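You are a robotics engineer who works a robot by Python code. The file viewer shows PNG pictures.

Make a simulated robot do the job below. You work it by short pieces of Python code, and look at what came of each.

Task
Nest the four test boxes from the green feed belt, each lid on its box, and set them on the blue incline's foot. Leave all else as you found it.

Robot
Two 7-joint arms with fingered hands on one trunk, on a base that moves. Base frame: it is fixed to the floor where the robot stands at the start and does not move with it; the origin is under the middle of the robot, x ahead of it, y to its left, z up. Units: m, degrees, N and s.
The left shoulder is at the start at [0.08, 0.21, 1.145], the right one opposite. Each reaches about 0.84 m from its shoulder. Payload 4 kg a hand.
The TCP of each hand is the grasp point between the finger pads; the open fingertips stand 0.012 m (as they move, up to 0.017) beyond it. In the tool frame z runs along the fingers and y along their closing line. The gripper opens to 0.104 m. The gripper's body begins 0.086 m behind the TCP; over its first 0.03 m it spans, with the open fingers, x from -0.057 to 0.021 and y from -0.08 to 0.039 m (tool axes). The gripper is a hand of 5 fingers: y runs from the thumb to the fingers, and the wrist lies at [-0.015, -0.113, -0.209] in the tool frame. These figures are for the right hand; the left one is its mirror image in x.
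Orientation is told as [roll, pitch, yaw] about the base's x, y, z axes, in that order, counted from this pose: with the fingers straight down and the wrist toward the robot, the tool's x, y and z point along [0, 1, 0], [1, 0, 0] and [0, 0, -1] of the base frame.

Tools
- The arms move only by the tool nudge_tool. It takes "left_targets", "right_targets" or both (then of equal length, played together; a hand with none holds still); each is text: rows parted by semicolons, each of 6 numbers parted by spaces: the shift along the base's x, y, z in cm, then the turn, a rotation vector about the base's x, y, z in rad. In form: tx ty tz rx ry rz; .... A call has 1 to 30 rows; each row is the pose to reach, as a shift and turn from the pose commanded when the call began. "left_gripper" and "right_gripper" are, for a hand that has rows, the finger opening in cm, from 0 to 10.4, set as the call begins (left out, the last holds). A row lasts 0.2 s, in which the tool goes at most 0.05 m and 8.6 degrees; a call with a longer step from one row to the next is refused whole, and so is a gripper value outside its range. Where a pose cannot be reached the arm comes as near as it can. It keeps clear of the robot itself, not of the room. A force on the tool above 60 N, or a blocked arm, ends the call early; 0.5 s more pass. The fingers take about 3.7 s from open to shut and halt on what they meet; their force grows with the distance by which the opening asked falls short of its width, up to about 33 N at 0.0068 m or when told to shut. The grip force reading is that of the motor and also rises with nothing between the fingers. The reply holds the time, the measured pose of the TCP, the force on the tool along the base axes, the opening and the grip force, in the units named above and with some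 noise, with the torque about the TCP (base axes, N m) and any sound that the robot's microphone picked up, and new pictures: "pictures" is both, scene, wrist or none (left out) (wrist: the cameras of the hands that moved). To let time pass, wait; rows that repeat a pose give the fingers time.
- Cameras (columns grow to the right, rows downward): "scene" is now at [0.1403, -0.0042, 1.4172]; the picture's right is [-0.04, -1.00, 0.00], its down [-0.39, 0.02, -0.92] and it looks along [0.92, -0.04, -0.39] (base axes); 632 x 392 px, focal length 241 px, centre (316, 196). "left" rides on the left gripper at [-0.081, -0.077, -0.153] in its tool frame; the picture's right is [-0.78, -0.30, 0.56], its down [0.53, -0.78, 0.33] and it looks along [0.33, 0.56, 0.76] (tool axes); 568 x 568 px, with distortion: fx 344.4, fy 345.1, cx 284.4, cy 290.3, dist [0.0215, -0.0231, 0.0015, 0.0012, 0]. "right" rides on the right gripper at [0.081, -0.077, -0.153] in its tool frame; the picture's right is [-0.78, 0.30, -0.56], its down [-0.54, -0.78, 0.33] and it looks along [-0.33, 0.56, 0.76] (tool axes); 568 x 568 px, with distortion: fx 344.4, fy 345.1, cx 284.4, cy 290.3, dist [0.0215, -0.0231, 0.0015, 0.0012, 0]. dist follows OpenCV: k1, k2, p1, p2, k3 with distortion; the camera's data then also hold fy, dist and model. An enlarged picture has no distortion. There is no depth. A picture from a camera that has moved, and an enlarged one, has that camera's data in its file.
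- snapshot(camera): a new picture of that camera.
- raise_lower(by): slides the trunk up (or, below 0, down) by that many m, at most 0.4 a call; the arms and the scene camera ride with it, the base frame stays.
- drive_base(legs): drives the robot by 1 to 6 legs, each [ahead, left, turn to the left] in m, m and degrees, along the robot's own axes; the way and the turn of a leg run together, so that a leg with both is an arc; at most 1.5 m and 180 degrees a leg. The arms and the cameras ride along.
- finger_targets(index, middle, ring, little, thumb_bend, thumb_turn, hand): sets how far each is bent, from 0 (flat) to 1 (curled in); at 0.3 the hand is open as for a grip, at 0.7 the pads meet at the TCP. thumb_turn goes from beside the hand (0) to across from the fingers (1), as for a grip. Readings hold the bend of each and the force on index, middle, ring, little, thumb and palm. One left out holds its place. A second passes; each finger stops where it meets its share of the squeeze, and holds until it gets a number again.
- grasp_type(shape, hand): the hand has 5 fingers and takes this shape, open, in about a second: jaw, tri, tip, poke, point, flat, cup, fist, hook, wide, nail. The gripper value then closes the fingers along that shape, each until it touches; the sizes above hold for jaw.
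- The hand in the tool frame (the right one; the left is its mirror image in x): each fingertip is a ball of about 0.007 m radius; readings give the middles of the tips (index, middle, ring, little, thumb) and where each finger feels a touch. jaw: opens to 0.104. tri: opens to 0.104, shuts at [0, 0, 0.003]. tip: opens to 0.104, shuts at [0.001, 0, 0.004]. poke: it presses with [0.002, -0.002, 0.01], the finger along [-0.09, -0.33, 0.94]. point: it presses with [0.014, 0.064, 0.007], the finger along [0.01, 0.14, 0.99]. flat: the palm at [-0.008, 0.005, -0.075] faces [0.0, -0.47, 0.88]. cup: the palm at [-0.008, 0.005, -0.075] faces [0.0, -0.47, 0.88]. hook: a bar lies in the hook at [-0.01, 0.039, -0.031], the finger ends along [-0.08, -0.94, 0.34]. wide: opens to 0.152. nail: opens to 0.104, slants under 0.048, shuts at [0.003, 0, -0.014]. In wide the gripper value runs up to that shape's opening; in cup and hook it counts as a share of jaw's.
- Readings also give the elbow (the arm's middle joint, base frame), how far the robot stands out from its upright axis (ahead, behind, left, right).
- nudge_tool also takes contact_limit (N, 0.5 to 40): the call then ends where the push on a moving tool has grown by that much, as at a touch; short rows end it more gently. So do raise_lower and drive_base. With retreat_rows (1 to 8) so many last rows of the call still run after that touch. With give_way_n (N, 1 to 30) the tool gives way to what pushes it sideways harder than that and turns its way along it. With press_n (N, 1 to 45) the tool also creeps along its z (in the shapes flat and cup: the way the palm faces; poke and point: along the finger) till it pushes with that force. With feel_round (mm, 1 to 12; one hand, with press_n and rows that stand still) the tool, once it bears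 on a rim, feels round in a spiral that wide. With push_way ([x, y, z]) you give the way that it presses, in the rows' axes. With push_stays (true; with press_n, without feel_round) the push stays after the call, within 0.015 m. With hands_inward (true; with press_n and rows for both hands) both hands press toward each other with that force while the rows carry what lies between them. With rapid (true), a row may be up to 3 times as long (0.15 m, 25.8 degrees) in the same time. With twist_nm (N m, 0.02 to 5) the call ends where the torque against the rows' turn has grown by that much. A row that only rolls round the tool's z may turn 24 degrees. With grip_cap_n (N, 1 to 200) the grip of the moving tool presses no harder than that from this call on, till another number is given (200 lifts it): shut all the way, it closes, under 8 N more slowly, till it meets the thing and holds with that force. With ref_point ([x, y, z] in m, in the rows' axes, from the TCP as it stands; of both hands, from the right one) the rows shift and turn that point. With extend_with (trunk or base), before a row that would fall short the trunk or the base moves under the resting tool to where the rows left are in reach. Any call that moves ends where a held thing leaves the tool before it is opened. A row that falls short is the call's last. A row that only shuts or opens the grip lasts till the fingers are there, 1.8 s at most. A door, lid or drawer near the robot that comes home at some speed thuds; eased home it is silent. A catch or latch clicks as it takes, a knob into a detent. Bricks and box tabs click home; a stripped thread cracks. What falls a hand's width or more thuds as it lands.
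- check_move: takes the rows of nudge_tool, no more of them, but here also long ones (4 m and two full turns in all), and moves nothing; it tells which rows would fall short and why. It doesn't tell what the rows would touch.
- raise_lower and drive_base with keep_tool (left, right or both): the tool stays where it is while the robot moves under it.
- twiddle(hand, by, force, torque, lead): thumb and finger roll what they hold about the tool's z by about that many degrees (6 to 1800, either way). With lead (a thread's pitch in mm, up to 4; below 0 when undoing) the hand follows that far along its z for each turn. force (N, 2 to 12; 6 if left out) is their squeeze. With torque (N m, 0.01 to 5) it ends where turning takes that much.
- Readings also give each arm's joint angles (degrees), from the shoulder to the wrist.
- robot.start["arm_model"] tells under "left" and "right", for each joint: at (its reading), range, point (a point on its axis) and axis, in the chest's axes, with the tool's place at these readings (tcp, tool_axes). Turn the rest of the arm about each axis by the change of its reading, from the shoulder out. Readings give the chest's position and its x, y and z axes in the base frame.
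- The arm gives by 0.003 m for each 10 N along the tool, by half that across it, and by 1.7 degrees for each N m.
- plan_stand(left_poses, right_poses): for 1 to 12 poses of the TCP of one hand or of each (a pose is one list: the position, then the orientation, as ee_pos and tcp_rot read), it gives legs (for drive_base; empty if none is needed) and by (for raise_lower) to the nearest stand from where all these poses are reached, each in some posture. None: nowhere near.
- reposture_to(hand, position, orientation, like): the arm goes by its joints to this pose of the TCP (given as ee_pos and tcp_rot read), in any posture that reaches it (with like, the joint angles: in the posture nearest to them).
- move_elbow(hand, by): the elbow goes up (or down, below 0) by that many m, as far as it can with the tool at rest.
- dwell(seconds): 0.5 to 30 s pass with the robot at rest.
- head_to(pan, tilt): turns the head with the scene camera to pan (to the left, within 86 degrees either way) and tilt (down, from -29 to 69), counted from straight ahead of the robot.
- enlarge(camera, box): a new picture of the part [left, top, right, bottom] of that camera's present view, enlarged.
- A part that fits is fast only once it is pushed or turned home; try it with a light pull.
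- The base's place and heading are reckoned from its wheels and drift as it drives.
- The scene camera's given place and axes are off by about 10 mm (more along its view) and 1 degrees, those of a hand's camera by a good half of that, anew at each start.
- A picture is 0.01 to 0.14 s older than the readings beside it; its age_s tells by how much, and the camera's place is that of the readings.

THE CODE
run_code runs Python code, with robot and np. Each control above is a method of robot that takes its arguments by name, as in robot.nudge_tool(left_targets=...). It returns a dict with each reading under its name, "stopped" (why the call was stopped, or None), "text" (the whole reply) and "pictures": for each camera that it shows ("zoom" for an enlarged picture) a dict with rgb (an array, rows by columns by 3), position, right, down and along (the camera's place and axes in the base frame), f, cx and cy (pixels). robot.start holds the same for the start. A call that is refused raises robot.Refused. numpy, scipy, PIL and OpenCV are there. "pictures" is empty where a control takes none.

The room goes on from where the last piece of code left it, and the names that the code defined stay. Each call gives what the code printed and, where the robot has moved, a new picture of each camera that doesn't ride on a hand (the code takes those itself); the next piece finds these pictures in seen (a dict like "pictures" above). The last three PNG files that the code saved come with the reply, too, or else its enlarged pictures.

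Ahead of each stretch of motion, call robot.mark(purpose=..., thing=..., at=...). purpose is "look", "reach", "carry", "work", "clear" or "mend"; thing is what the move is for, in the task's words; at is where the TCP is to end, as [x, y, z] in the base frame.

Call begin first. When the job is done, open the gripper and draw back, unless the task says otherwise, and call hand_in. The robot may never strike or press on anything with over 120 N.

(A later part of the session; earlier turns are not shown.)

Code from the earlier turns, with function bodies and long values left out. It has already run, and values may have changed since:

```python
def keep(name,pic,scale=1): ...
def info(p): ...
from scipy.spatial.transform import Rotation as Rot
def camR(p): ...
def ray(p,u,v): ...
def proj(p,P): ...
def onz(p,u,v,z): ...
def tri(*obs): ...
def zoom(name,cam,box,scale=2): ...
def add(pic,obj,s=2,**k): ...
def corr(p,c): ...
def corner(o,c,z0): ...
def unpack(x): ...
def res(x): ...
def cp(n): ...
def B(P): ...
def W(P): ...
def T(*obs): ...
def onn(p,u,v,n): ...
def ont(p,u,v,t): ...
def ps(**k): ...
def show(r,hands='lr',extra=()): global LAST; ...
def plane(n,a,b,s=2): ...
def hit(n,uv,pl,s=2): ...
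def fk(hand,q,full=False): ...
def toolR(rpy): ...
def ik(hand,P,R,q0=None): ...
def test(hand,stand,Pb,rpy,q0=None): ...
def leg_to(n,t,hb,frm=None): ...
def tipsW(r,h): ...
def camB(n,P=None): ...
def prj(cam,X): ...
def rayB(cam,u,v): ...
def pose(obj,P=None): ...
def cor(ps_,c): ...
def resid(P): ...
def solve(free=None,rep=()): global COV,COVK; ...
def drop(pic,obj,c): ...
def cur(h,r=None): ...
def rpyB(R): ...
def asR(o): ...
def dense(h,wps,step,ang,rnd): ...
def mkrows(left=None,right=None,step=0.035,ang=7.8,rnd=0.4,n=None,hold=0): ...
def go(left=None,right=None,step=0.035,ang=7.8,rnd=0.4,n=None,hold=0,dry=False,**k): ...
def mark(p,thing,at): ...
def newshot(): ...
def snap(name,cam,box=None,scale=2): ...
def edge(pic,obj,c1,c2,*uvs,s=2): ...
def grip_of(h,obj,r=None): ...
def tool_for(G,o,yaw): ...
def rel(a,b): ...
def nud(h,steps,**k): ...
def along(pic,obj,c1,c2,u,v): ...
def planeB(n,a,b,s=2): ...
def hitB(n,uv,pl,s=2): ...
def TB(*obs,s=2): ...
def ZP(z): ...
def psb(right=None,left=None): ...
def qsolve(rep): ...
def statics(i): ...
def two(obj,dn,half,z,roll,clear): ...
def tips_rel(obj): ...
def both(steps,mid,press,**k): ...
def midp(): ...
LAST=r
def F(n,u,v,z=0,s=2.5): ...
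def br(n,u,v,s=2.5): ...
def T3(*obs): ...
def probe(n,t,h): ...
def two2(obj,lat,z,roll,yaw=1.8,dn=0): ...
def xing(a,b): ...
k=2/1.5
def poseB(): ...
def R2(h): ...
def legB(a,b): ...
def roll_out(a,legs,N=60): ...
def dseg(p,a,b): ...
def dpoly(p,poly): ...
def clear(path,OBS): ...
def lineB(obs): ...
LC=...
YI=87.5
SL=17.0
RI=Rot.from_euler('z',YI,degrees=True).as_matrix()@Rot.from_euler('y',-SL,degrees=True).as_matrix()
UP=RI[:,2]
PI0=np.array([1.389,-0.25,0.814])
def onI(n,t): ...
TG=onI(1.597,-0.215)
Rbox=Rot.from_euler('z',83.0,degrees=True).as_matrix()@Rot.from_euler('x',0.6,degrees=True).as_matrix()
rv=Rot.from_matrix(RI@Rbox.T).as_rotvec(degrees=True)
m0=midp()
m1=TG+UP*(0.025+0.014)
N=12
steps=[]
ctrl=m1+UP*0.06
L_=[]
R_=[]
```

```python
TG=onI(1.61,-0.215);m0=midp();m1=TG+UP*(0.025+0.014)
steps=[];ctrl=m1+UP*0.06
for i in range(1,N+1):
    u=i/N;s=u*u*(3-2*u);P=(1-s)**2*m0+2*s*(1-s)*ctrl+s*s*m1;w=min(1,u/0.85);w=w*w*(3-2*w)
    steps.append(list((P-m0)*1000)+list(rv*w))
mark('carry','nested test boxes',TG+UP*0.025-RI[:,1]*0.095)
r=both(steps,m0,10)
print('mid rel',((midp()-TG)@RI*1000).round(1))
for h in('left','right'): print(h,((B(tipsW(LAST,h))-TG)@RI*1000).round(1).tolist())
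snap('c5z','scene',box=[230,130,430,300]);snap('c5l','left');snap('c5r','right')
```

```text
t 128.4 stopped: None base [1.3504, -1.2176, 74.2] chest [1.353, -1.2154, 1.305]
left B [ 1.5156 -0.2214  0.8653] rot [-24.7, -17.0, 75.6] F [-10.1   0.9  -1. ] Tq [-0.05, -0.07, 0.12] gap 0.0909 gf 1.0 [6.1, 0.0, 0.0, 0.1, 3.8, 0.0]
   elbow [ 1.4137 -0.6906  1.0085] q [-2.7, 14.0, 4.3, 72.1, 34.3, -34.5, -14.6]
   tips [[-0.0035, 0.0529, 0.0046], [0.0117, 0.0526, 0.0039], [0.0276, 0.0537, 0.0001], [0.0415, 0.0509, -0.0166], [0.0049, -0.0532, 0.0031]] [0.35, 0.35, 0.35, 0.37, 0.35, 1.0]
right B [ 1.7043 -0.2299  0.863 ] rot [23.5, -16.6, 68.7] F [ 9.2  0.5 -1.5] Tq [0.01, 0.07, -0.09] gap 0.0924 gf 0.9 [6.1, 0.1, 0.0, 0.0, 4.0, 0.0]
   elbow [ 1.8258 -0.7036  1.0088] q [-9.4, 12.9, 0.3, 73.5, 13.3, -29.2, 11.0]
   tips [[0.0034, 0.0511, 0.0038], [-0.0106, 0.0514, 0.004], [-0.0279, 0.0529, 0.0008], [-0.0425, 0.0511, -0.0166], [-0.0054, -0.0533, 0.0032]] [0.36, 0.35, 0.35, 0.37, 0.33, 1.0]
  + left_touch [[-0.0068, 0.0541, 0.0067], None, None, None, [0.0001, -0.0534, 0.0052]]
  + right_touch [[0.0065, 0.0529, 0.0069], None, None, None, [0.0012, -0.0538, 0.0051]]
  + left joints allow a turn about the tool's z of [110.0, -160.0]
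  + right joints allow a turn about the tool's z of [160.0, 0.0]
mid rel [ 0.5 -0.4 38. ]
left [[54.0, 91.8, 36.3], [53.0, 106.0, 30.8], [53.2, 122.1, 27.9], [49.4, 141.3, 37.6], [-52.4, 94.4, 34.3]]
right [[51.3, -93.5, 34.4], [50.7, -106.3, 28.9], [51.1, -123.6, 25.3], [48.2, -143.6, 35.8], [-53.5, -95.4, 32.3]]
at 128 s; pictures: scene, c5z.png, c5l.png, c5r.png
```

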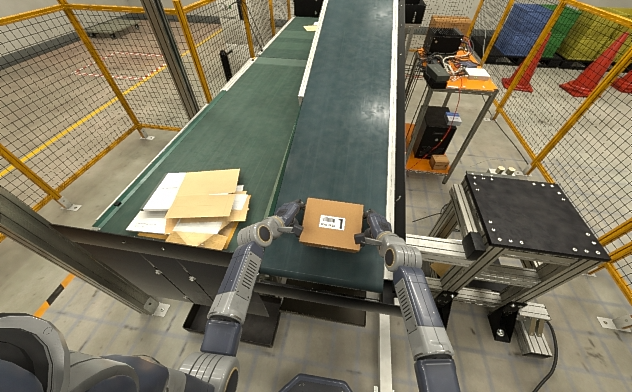

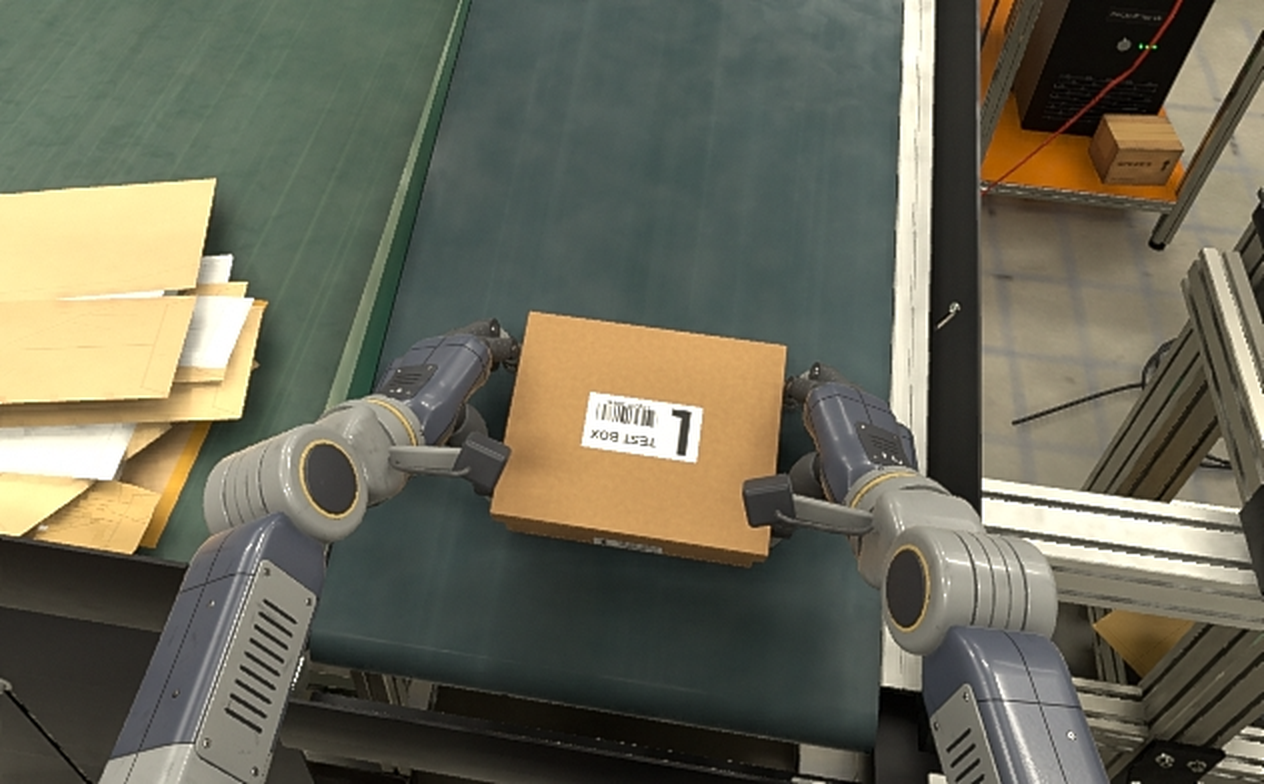

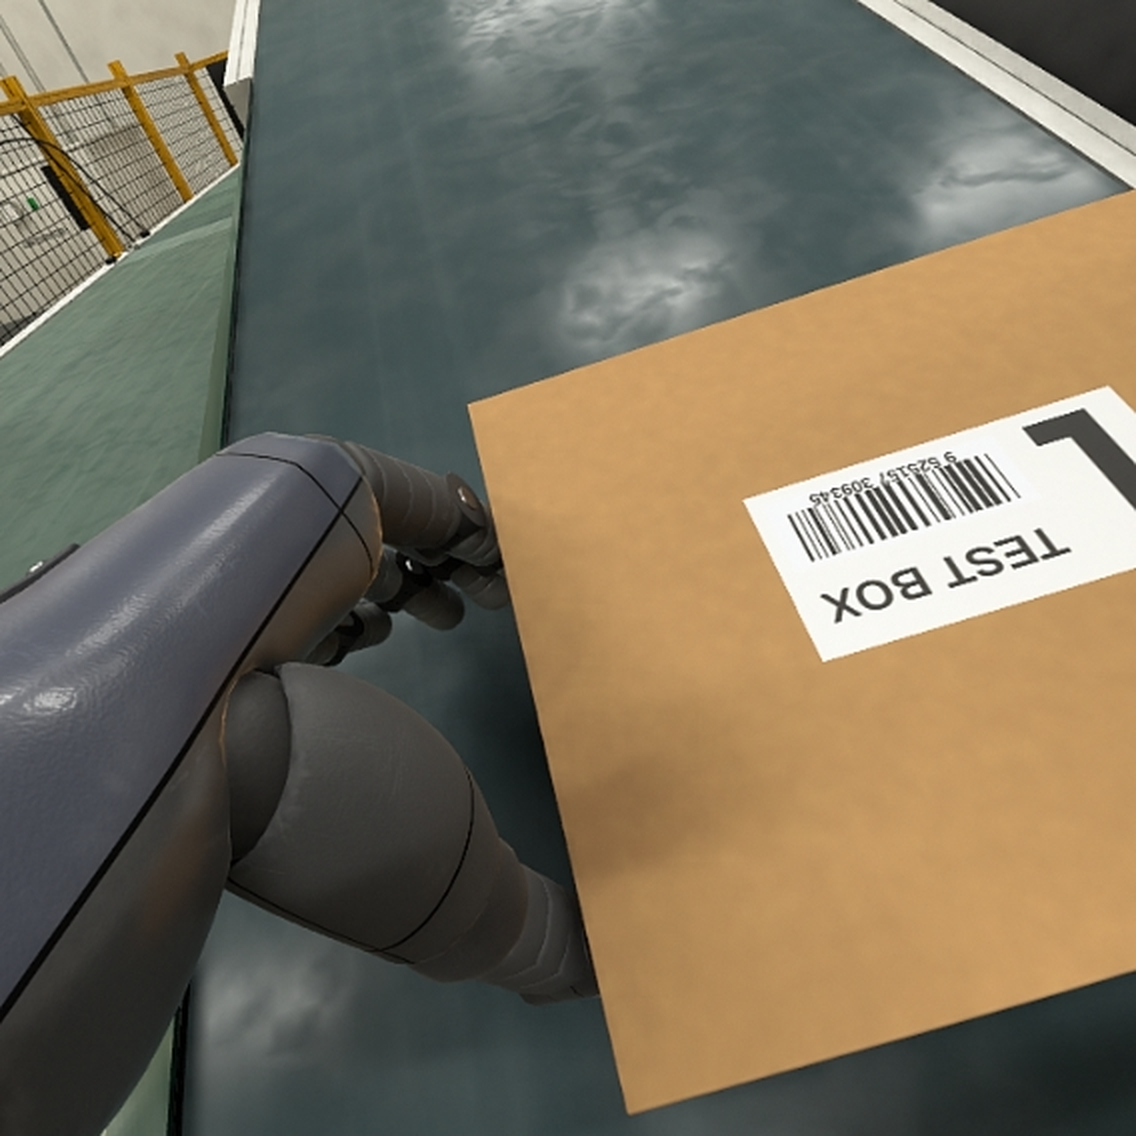

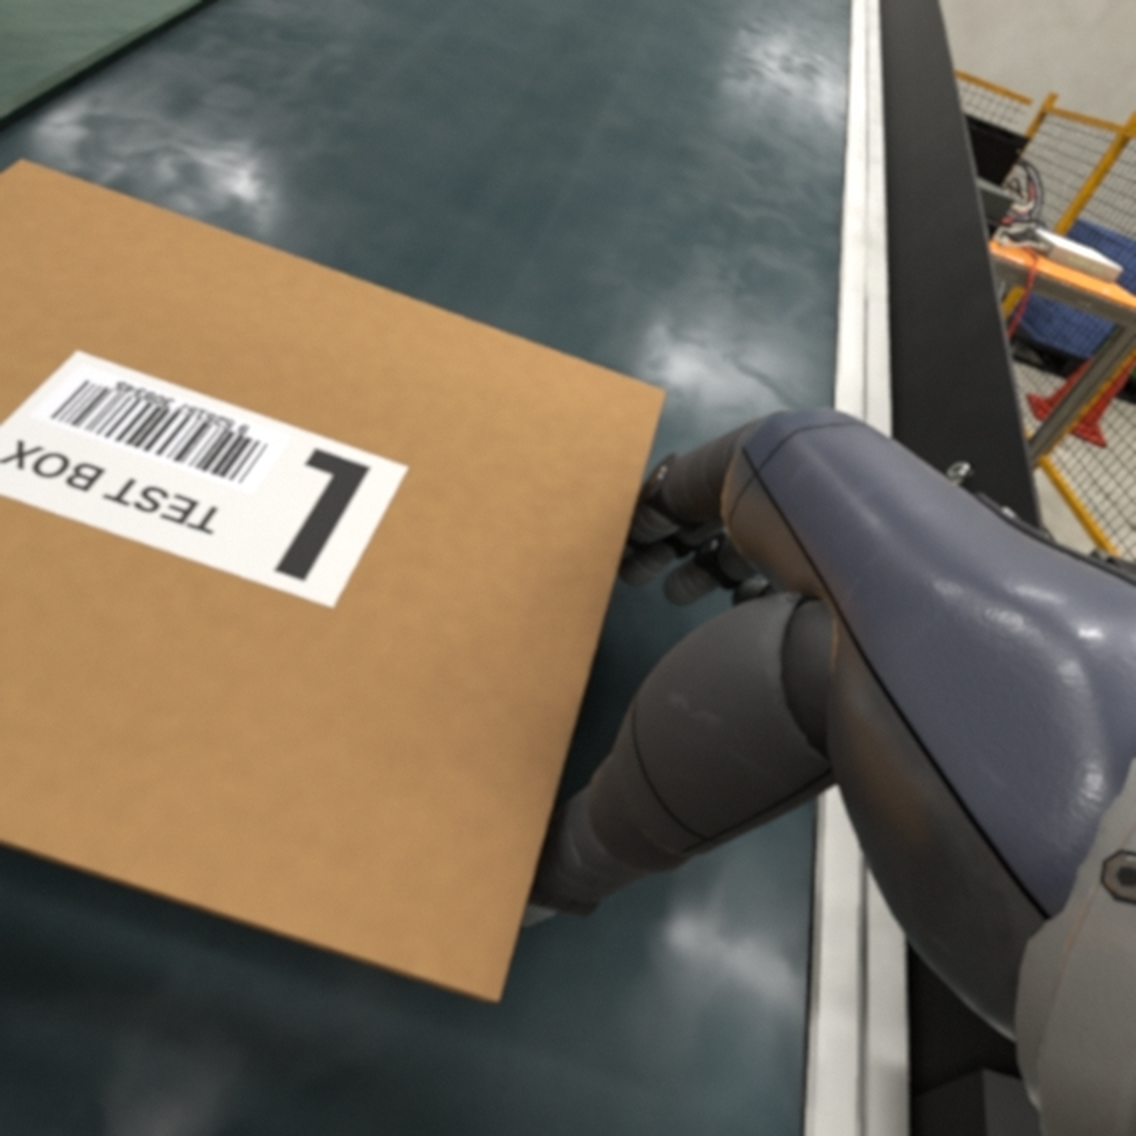

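```python
st=[list(-UP*d) for d in(3,6,8.5,10.5,12,13,14,15,16,17,18,19,20)]
try:
    r=both(st,midp(),10,contact_limit=3)
except robot.Refused as e:
    print('refused',e);r=both(st[:7],midp(),10)
print(r['text'][-200:])
print('mid rel',((midp()-TG)@RI*1000).round(1))
for h in('left','right'): print(h,(B(r[h+'_ft_force'])@RI).round(1),((B(tipsW(LAST,h))-TG)@RI*1000).round(1).tolist())
snap('c6z','scene',box=[280,185,390,270])
```

```text
t 129.6 stopped: stopped in row 4 (right hand): the force on the tool changed by as much as was asked; the commanded pose now lies on the row's line, as far along as the tool got base [1.3504, -1.2176, 74.2] chest [1.3529, -1.2154, 1.305]
left B [ 1.5144 -0.2196  0.8587] rot [-24.8, -16.7, 75.9] F [-5.6 -0.5 -0.5] Tq [-0.08, 0.0, -0.02] gap 0.0909 gf 1.1 [2.3, 0.0, 0.0, 0.0, 2.2, 0.1]
   elbow [ 1.4218 -0.6856  1.0128] q [-2.4, 14.5, 4.3, 70.5, 35.1, -33.9, -15.5]
   tips [[-0.0047, 0.0521, 0.0046], [0.0117, 0.0526, 0.0039], [0.0276, 0.0537, 0.0001], [0.0415, 0.0509, -0.0166], [0.0033, -0.0529, 0.0037]] [0.35, 0.35, 0.35, 0.37, 0.35, 0.99]
right B [ 1.7082 -0.2278  0.8574] rot [23.4, -16.6, 68.6] F [ 4.3 -0.9 -0.5] Tq [-0.04, 0.0, -0.05] gap 0.0924 gf 0.8 [2.6, 0.0, 0.0, 0.1, 2.2, 0.0]
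   elbow [ 1.8269 -0.7005  1.0111] q [-9.1, 13.2, 0.2, 72.2, 13.8, -28.3, 10.3]
   tips [[0.0042, 0.0514, 0.0039], [-0.0106, 0.0514, 0.004], [-0.0279, 0.0529, 0.0008], [-0.0425, 0.0511, -0.0166], [-0.0035, -0.0541, 0.0026]] [0.36, 0.35, 0.35, 0.37, 0.33, 0.99]
  + left_touch [[-0.0086, 0.0521, 0.0057], None, None, None, [-0.0022, -0.0544, 0.005]]
  + right_touch [[0.0091, 0.051, 0.006], None, None, None, [0.0029, -0.054, 0.0045]]
  + left joints allow a turn about the tool's z of [100.0, -160.0]
  + right joints allow a turn about the tool's z of [160.0, 0.0]
  + stopped in row 4 (right hand) the force on the tool changed by as much as was asked; the commanded pose now lies on the row's line, as far along as the tool got
026, 1.0]]
head pan, tilt: [8.0, 47.9]
stopped in row 4 (right hand): the force on the tool changed by as much as was asked; the commanded pose now lies on the row's line, as far along as the tool got
mid rel [ 0.7 -1.7 31.6]
left [-0.8  5.5 -0.3] [[53.1, 92.2, 29.7], [52.7, 107.5, 23.7], [52.8, 123.6, 20.8], [48.9, 142.9, 30.5], [-52.2, 93.8, 27.8]]
right [-0.8 -4.3 -0.3] [[52.2, -96.6, 28.6], [51.3, -110.2, 22.9], [51.7, -127.5, 19.3], [48.7, -147.5, 29.9], [-53.6, -97.5, 27.5]]
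at 130 s; pictures: scene, c6z.png
```

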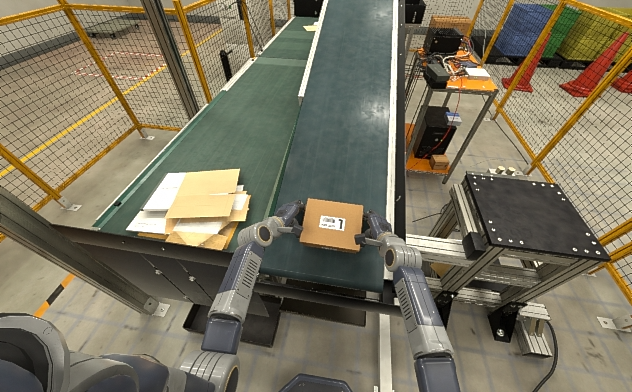

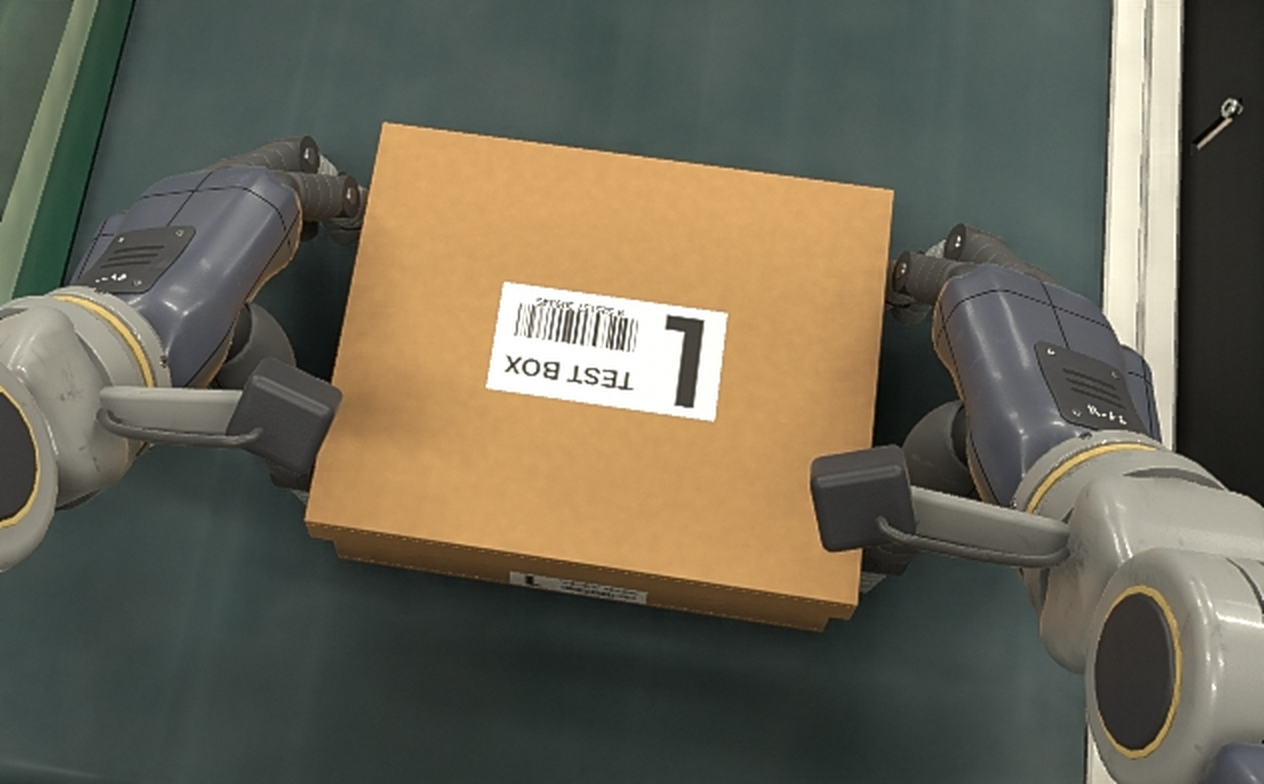

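```python
EL=lineB({'c5z':[(471,0),(420,205),(372,390),(311,640)],'c5l':[(250,110),(238,300),(228,440),(186,1010),(182,1130)],'c5r':[(216,0),(0,128)]})
ER=lineB({'c5z':[(903,0),(890,390),(881,640)],'c5l':[(853,0),(1125,190)],'c5r':[(850,0),(833,405),(815,810),(803,1130)]})
s=robot.snapshot(camera='left');print(s.keys())
if 'left_ft_force' in s:
    A=[robot.snapshot(camera='left') for i in range(8)]
    for h in('left','right'): print(h,np.array([B(a[h+'_ft_force'])@RI for a in A]).round(1).tolist(),A[-1]['clock'])
```

```text
[ 1.3899 -0.35    0.7968] [-0.1 -0.2  0.1]
[ 1.3938 -0.25    0.8244] [-0.1 -0.3  0.1]
[ 1.3977 -0.15    0.8519] [-0.2 -0.4  0.2]
[1.4035 0.     0.8933] [-0.3 -0.5  0.3]
[1.4113 0.2    0.9484] [-0.4 -0.7  0.4]
yaw 87.77206558811278 slope 15.399055181370779
[ 1.7895 -0.35    0.7959] [-0.7  0.4 -1. ]
[ 1.7936 -0.25    0.8249] [-0.5  0.3 -0.8]
[ 1.7977 -0.15    0.8539] [-0.3  0.2 -0.5]
[1.8039 0.     0.8974] [-0.1  0.  -0.1]
[1.812  0.2    0.9554] [ 0.3 -0.2  0.5]
yaw 87.65702510922651 slope 16.15764938171006
dict_keys(['stopped', 'text', 'taken', 'pictures'])
at 130 s; pictures: none, as the robot has not moved
```

```python
LAT=RI[:,1];m=midp();Rs=Rot.from_rotvec(LAT*1.0,degrees=True).as_matrix()
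way={}
for h,s in(('left',1),('right',-1)):
    P,R=cur(h);P1=m+Rs@(P-m)-UP*0.0015;R1=Rs@R
    way[h]=[(P1,R1,0.001),(P1+s*LAT*0.015+UP*0.002,R1,0.005),(P1+s*LAT*0.028+UP*0.06,R1,0.018),(P1+s*LAT*0.045+np.array([0,-0.10,0.15]),R1,0.03)]
go(left=way['left'],right=way['right'],rnd=0.3,dry=True)
print(mkrows(way['left'],way['right'],0.035,7.8,0.3,None,0))
```

```text
every row is in reach
left fingertips at the last pose, as now bent (base frame): [[1.355, -0.641, 1.021], [1.342, -0.636, 1.015], [1.327, -0.631, 1.012], [1.306, -0.63, 1.019], [1.324, -0.737, 0.99]]
right fingertips at the last pose, as now bent (base frame): [[1.617, -0.726, 1.019], [1.63, -0.728, 1.013], [1.647, -0.732, 1.01], [1.664, -0.744, 1.019], [1.586, -0.822, 0.989]]
{'left_targets': '0.0068 0.0269 -0.0883 -0.0103 0.0033 -0.0000; -0.1546 0.0885 -0.1191 -0.0164 0.0052 -0.0000; -0.5898 0.2087 -0.0635 -0.0166 0.0053 -0.0000; -1.0351 0.3310 -0.0043 -0.0166 0.0053 -0.0000; -1.4742 0.3710 0.3053 -0.0166 0.0053 -0.0000; -1.9634 0.0709 1.7247 -0.0166 0.0053 -0.0000; -2.4573 -0.2740 3.2884 -0.0166 0.0053 -0.0000; -2.9547 -0.6323 4.8574 -0.0166 0.0053 -0.0000; -3.5971 -1.6198 6.6228 -0.0166 0.0053 -0.0000; -4.4225 -3.2823 8.6946 -0.0166 0.0053 -0.0000; -5.2508 -4.9566 10.7710 -0.0166 0.0053 -0.0000; -6.0524 -6.5769 12.7804 -0.0166 0.0053 -0.0000; -6.8808 -8.2512 14.8568 -0.0166 0.0053 -0.0000', 'right_targets': '0.0096 0.0247 -0.0890 -0.0103 0.0033 0.0000; 0.1799 -0.0201 -0.1192 -0.0164 0.0052 0.0000; 0.6067 -0.1734 -0.0632 -0.0166 0.0053 0.0000; 1.0424 -0.3307 -0.0038 -0.0166 0.0053 0.0000; 1.4230 -0.5559 0.3219 -0.0166 0.0053 0.0000; 1.6489 -1.0878 1.7569 -0.0166 0.0053 0.0000; 1.8543 -1.6561 3.3255 -0.0166 0.0053 0.0000; 2.0560 -2.2405 4.9001 -0.0166 0.0053 0.0000; 2.0965 -3.4744 6.6736 -0.0166 0.0053 0.0000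; 1.9975 -5.3577 8.7333 -0.0166 0.0053 0.0000; 1.8963 -7.2504 10.7965 -0.0166 0.0053 0.0000; 1.7984 -9.0820 12.7931 -0.0166 0.0053 0.0000; 1.6972 -10.9747 14.8563 -0.0166 0.0053 0.0000'}
at 130 s; pictures: scene
```

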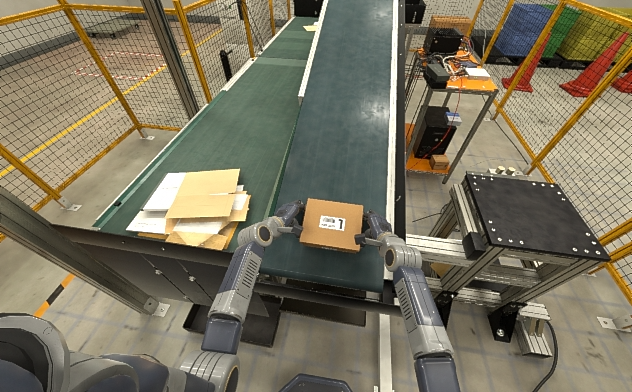

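```python
mark('clear','nested test boxes',way['right'][-1][0])
r=go(left=way['left'],right=way['right'],rnd=0.3,left_gripper=10.4,right_gripper=10.4)
print(r['text'][-200:])
snap('c7z','scene',box=[280,185,390,270]);snap('c7l','left');snap('c7r','right')
```

```text
t 133.3 stopped: None base [1.3504, -1.2176, 74.2] chest [1.3528, -1.2162, 1.3062]
left B [ 1.4703 -0.3168  1.0106] rot [-24.7, -15.8, 75.7] F [0.2 0.4 0. ] Tq [0.01, -0.04, -0.02] gap 0.0977 gf 0.0 [0.1, 0.1, 0.0, 0.0, 0.0, 0.1]
   elbow [ 1.4139 -0.7372  1.0061] q [2.8, 5.0, 7.7, 111.5, 29.0, -66.3, -3.2]
   tips [[-0.0067, 0.0593, 0.0032], [0.0113, 0.0591, 0.0038], [0.0269, 0.06, 0.0003], [0.0428, 0.0574, -0.0184], [-0.0001, -0.0592, 0.0005]] [0.3, 0.3, 0.3, 0.3, 0.35, 0.97]
right B [ 1.7484 -0.332   1.005 ] rot [23.2, -16.1, 68.6] F [ 0.   0.  -0.4] Tq [0.02, -0.03, 0.0] gap 0.1053 gf 0.1 [0.0, 0.0, 0.0, 0.1, 0.0, 0.1]
   elbow [ 1.8331 -0.7673  1.0058] q [-4.7, 0.6, 2.1, 115.0, 13.6, -59.7, 12.1]
   tips [[0.0054, 0.0583, 0.0032], [-0.0115, 0.0593, 0.0043], [-0.0283, 0.0601, -0.0006], [-0.0432, 0.0568, -0.0189], [-0.0005, -0.0588, 0.0014]] [0.3, 0.3, 0.3, 0.31, 0.34, 0.97]
  + left joints allow a turn about the tool's z of [200.0, -90.0]
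  + right joints allow a turn about the tool's z of [90.0, -220.0]
.2]
stands out: [0.577, 0.27, 0.31, 0.28]
chest position: [1.3528, -1.2162, 1.3062]
chest axes: [[0.2766, 0.961, -0.0017], [-0.961, 0.2766, -0.0001], [0.0004, 0.0016, 1.0]]
head pan, tilt: [8.0, 47.9]
at 136 s; pictures: scene, c7z.png, c7l.png, c7r.png
```

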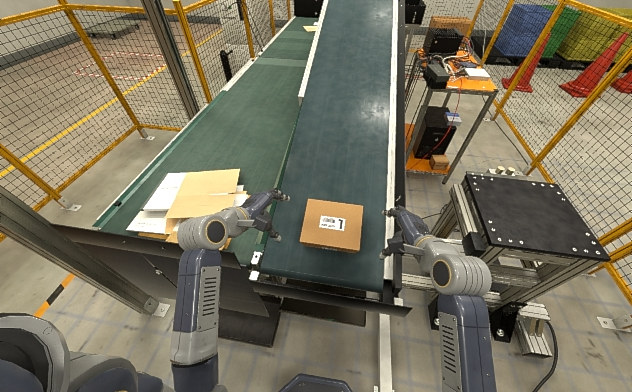

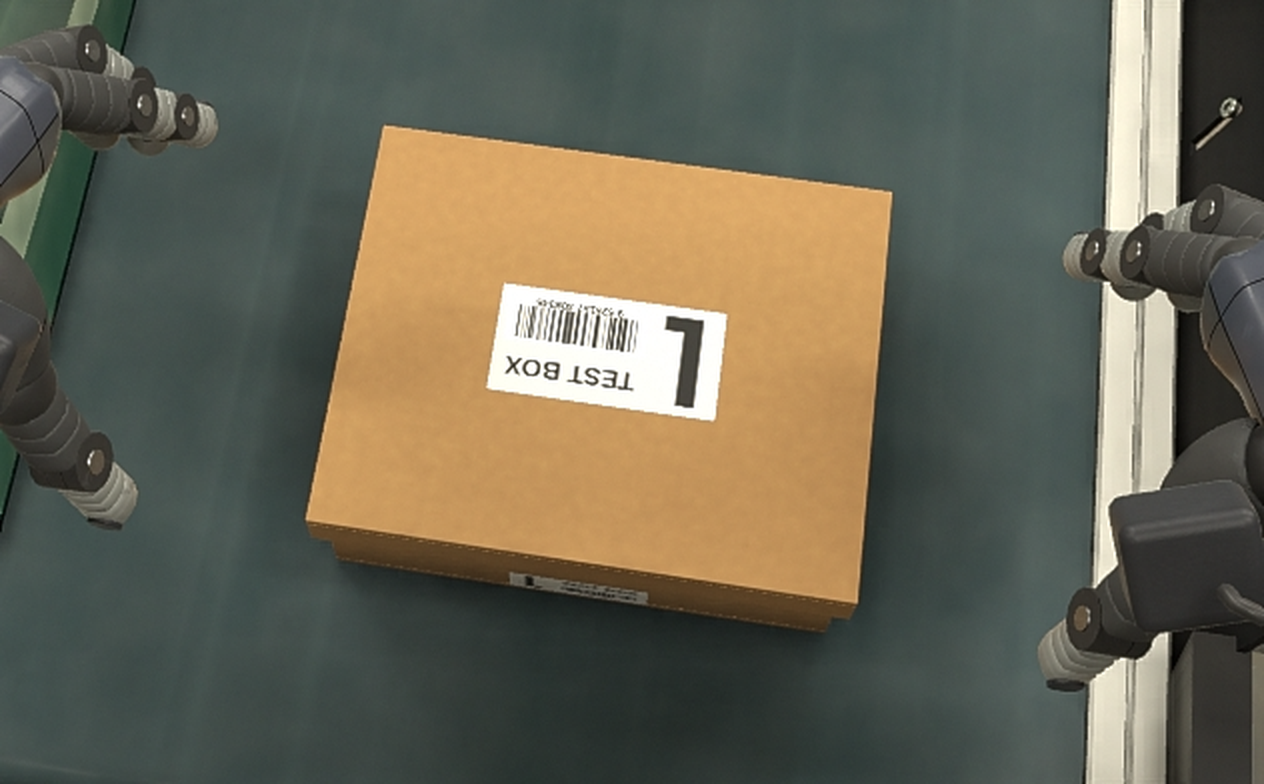

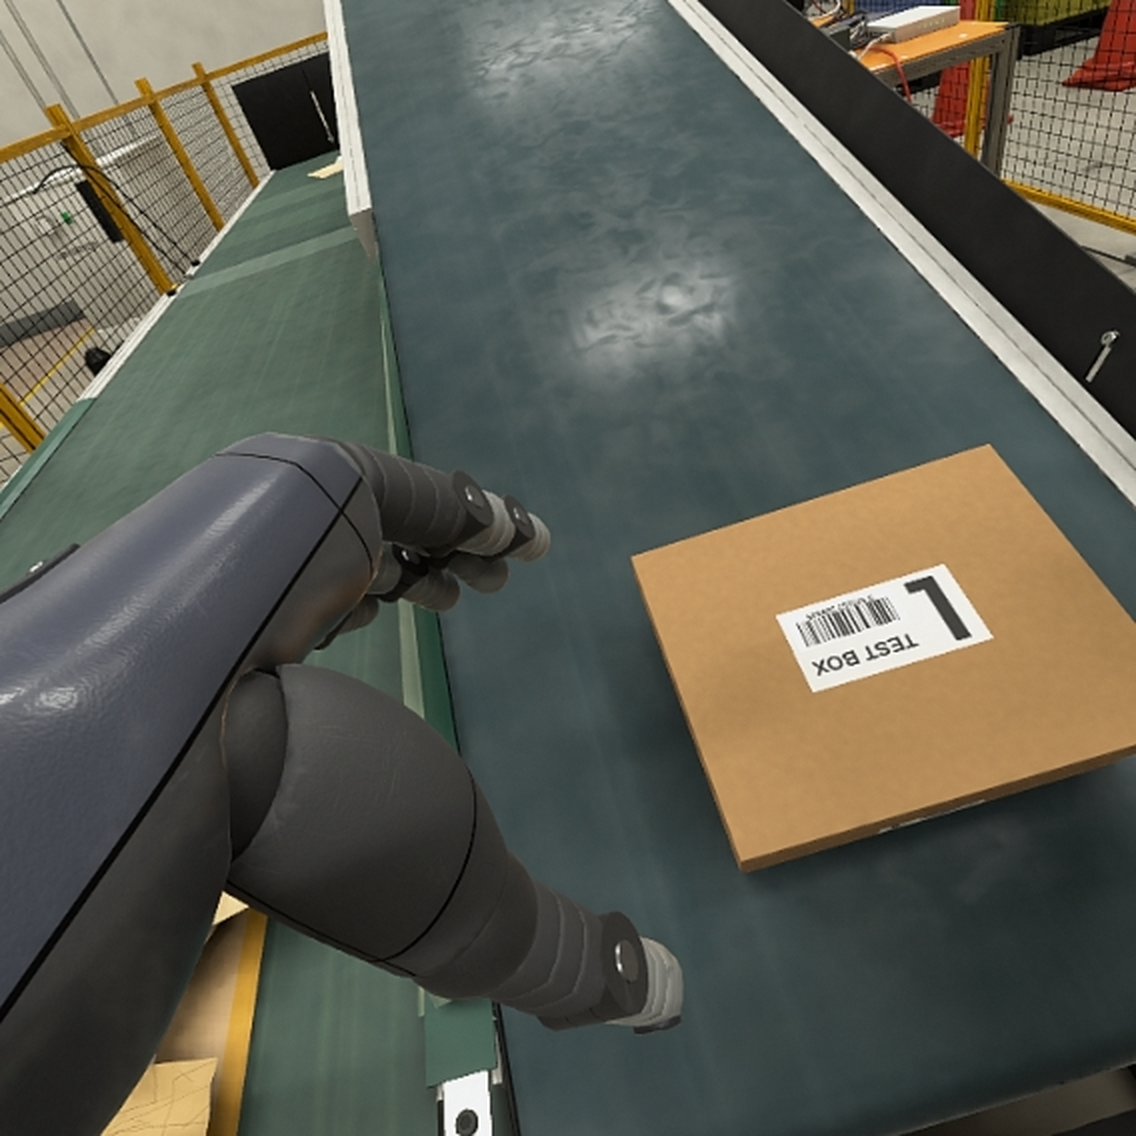

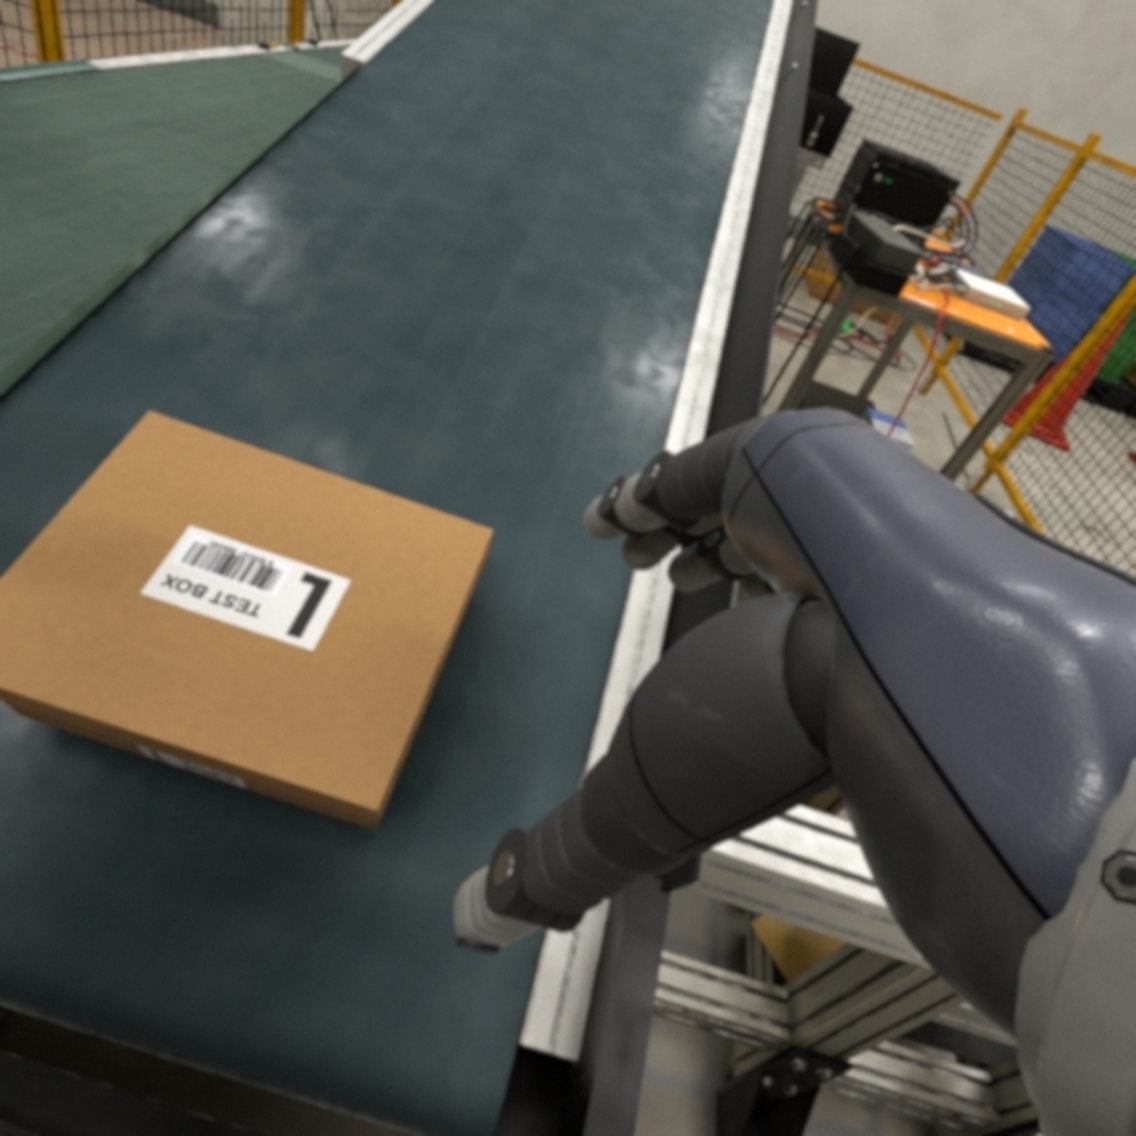

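```python
import time,cv2
a=robot.enlarge(camera='scene',box=[300,200,370,255]);print(a['text'][-150:])
time.sleep(3.5)
b=robot.enlarge(camera='scene',box=[300,200,370,255]);print(b['text'][-150:])
def cen(p):
    im=p['pictures']['zoom']['rgb'].astype(float);m=(im[...,0]>im[...,2]+25)|(im.min(2)>190);ys,xs=np.nonzero(m);return xs.mean(),ys.mean(),m.sum(),p['pictures']['zoom']['f']
print(cen(a),cen(b),a.get('taken'),b.get('taken'))
C=[TB(('c7z',384,126),('c7l',631,557),('c7r',150,409)),TB(('c7z',892,192),('c7l',989,444),('c7r',494,530)),TB(('c7z',858,603),('c7r',380,811)),TB(('c7z',306,520),('c7l',739,862))]
for P,e in C:
    s=(P[0]-1.3938)*np.cos(np.radians(87.7))+(P[1]+0.25)*np.sin(np.radians(87.7))
    print(P.round(4),e,'above belt mm',round((P[2]-0.8225-s*np.tan(np.radians(15.8)))*np.cos(np.radians(15.8))*1000,1))
snap('c8','scene');snap('c8z','scene',box=[60,0,330,270])
```

```text
7.13 times; it has an f, cx and cy of its own
7.13 times; it has an f, cx and cy of its own
(np.float64(297.78107732787606), np.float64(185.23397895044585), np.int64(136820), 1718.7) (np.float64(297.77842499543215), np.float64(185.25832267494977), np.int64(136825), 1718.7) None None
[ 1.5191 -0.1572  0.9174] [0.0017, 0.0007, 0.0016] above belt mm 64.7
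[ 1.708  -0.1655  0.9162] [0.0013, 0.0005, 0.001] above belt mm 63.7
[ 1.7015 -0.309   0.8685] [0.0007, 0.0007] above belt mm 56.9
[ 1.5112 -0.2997  0.8672] [0.0001, 0.0001] above belt mm 55.3
at 141 s; pictures: c8.png, c8z.png
```

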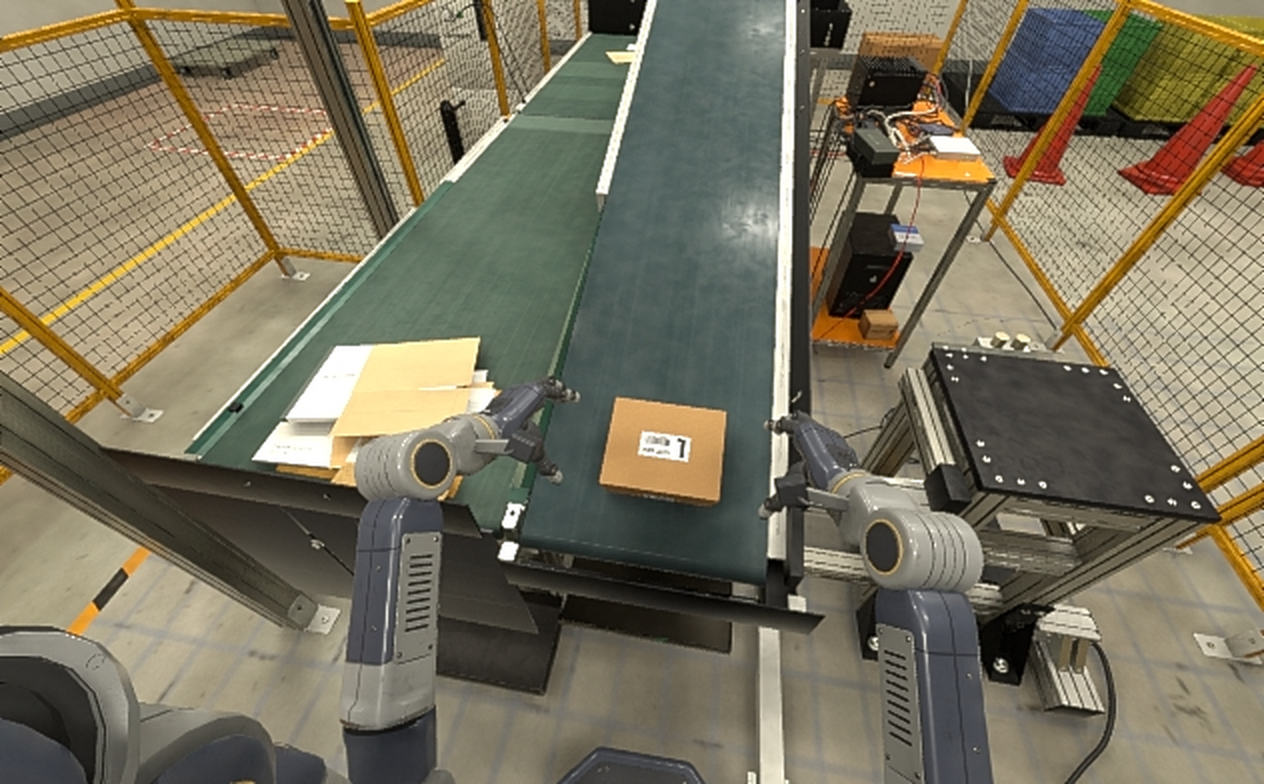

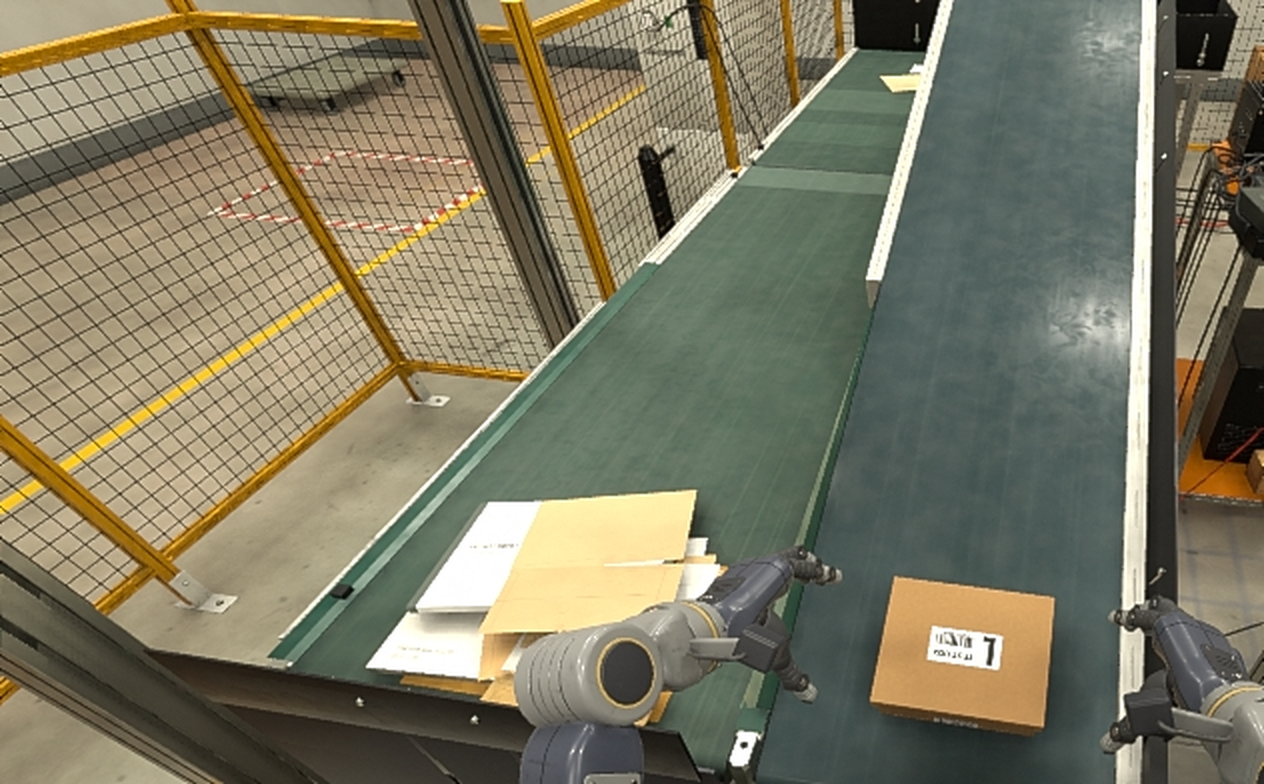

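```python
from scipy.optimize import least_squares
obs=[('c7l',(631,557),(1,1)),('c7l',(989,444),(1,-1)),('c7l',(739,862),(-1,1)),('c7r',(150,409),(1,1)),('c7r',(494,530),(1,-1)),('c7r',(380,811),(-1,-1))]
lab=[(('c7l',777,614),('c7r',190,525)),(('c7l',945,563),('c7r',351,579)),(('c7l',993,638),('c7r',313,650)),(('c7l',814,692),('c7r',141,592))]
def res(x):
    R=Rot.from_euler('ZYX',x[3:6],degrees=True).as_matrix();o_=[]
    for n,(u,v),(a,b) in obs:
        o,d=rayB(camB(n),u/2,v/2);P=x[:3]+R@[a*0.076,b*0.094,0];o_+=list(np.cross(P-o,d))
    return np.array(o_)*1000
f=least_squares(res,[1.61,-0.23,0.9,87.5,-16,0]);print(f.x.round(4),np.abs(f.fun).max().round(2))
P=f.x[:3];s=(P[0]-1.3938)*np.cos(np.radians(87.7))+(P[1]+0.25)*np.sin(np.radians(87.7));print('lid top above belt mm',(P[2]-0.8225-s*np.tan(np.radians(15.8)))*np.cos(np.radians(15.8))*1000)
print([TB(*l)[0].round(4).tolist() for l in lab])
snap('c9r','right',box=[0,300,240,440])
```

```text
[  1.6099  -0.2312   0.8903  87.2523 -20.5239   0.2477] 1.06
lid top above belt mm 57.777090439433934
[[1.5708, -0.2131, 0.9027], [1.6511, -0.217, 0.9025], [1.6489, -0.255, 0.8904], [1.5689, -0.2514, 0.8912]]
at 143 s; pictures: c9r.png
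```

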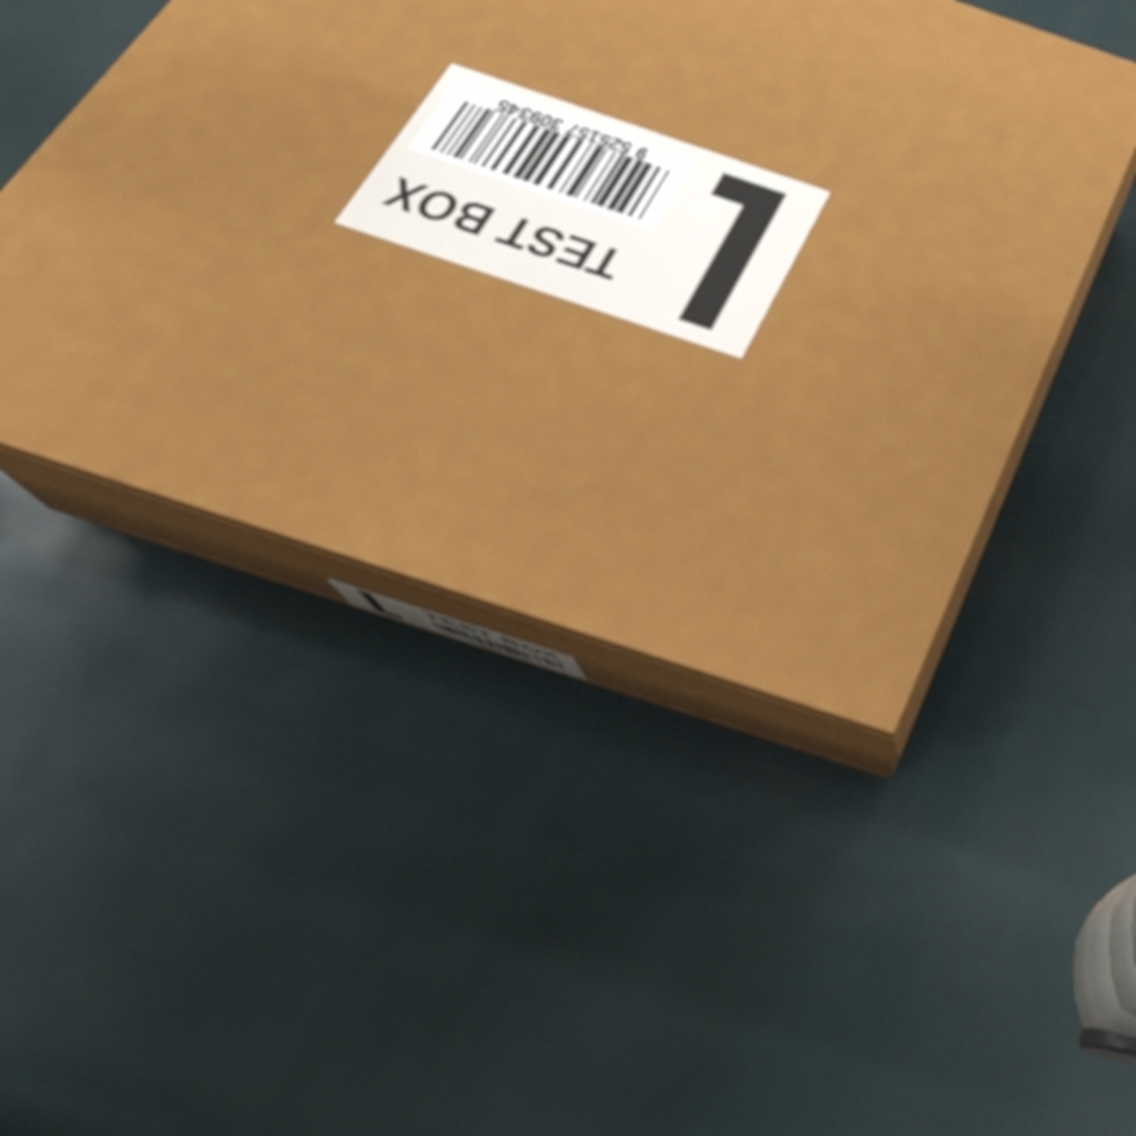

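```python
from PIL import Image
from scipy.ndimage import map_coordinates,gaussian_filter1d
def subedge(n,p,q,w=7,N=40):
    im=np.asarray(Image.open(n+'.png').convert('RGB')).astype(float)
    p=np.array(p,float);q=np.array(q,float);d=(q-p)/np.linalg.norm(q-p);nn=np.array([-d[1],d[0]]);pts=[];s=np.arange(-w,w+.01,0.25)
    for a in np.linspace(0.06,0.94,N):
        c=p+a*(q-p);g=0
        for ch in range(3):
            pr=np.mean([map_coordinates(im[...,ch],[c[1]+s*nn[1]+k*d[1],c[0]+s*nn[0]+k*d[0]],order=1,mode='nearest') for k in(-2,0,2)],0);g=g+gaussian_filter1d(pr,3,order=1)**2
        pts.append(c+s[np.argmax(g)]*nn)
    D=np.array([rayB(camB(n),u/2,v/2)[1] for u,v in pts]);Nn=np.linalg.svd(D)[2][-1];e=np.abs(D@Nn);D=D[e<np.percentile(e,85)];return np.linalg.svd(D)[2][-1]
def van(n,e1,e2,w=7):
    d=np.cross(subedge(n,*e1,w=w),subedge(n,*e2,w=w));d/=np.linalg.norm(d);d*=np.sign(d[1]+d[0]);return round(np.degrees(np.arctan2(d[1],d[0])),1),round(np.degrees(np.arcsin(d[2])),1)
print('left cam lid',van('c7l',((631,557),(739,862)),((989,444),(1135,640))),'belt',van('c7l',((381,260),(410,440)),((668,0),(1135,505))))
print('right cam lid',van('c7r',((150,409),(1,578)),((494,530),(380,811)),w=4),'belt',van('c7r',((350,78),(1,400)),((772,0),(665,450))))
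print('scene lid',van('c7z',((384,126),(306,520)),((892,192),(858,603))))
print('before lift (level, home): left label',van('g_l',((351*k,303*k),(478*k,832*k)),((556*k,371*k),(618*k,490*k))) if False else '')
print('carried level, scene lid',van('c4z',((477,185),(398,371)),((745,300),(721,425)),w=4))
c=robot.enlarge(camera='scene',box=[300,200,370,255]);print(cen(a),cen(c))
```

```text
left cam lid (np.float64(87.4), np.float64(17.6)) belt (np.float64(87.4), np.float64(15.7))
right cam lid (np.float64(87.1), np.float64(16.0)) belt (np.float64(87.5), np.float64(15.7))
scene lid (np.float64(87.2), np.float64(15.7))
before lift (level, home): left label 
carried level, scene lid (np.float64(82.5), np.float64(0.3))
(np.float64(297.78107732787606), np.float64(185.23397895044585), np.int64(136820), 1718.7) (np.float64(297.7872657643172), np.float64(185.25024848715177), np.int64(136828), 1718.7)
at 145 s; pictures: 343_zoom.png
```

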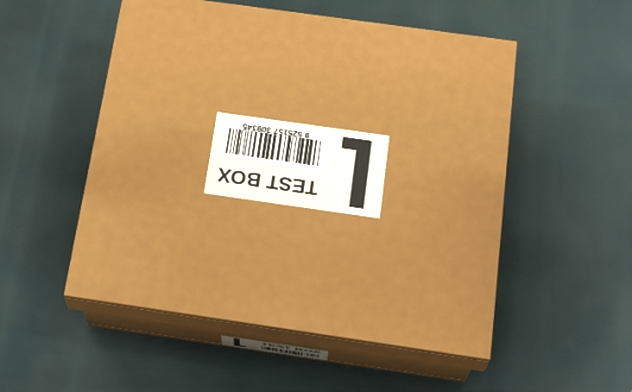

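Request:
hand_in()

```text
Handed in.
```

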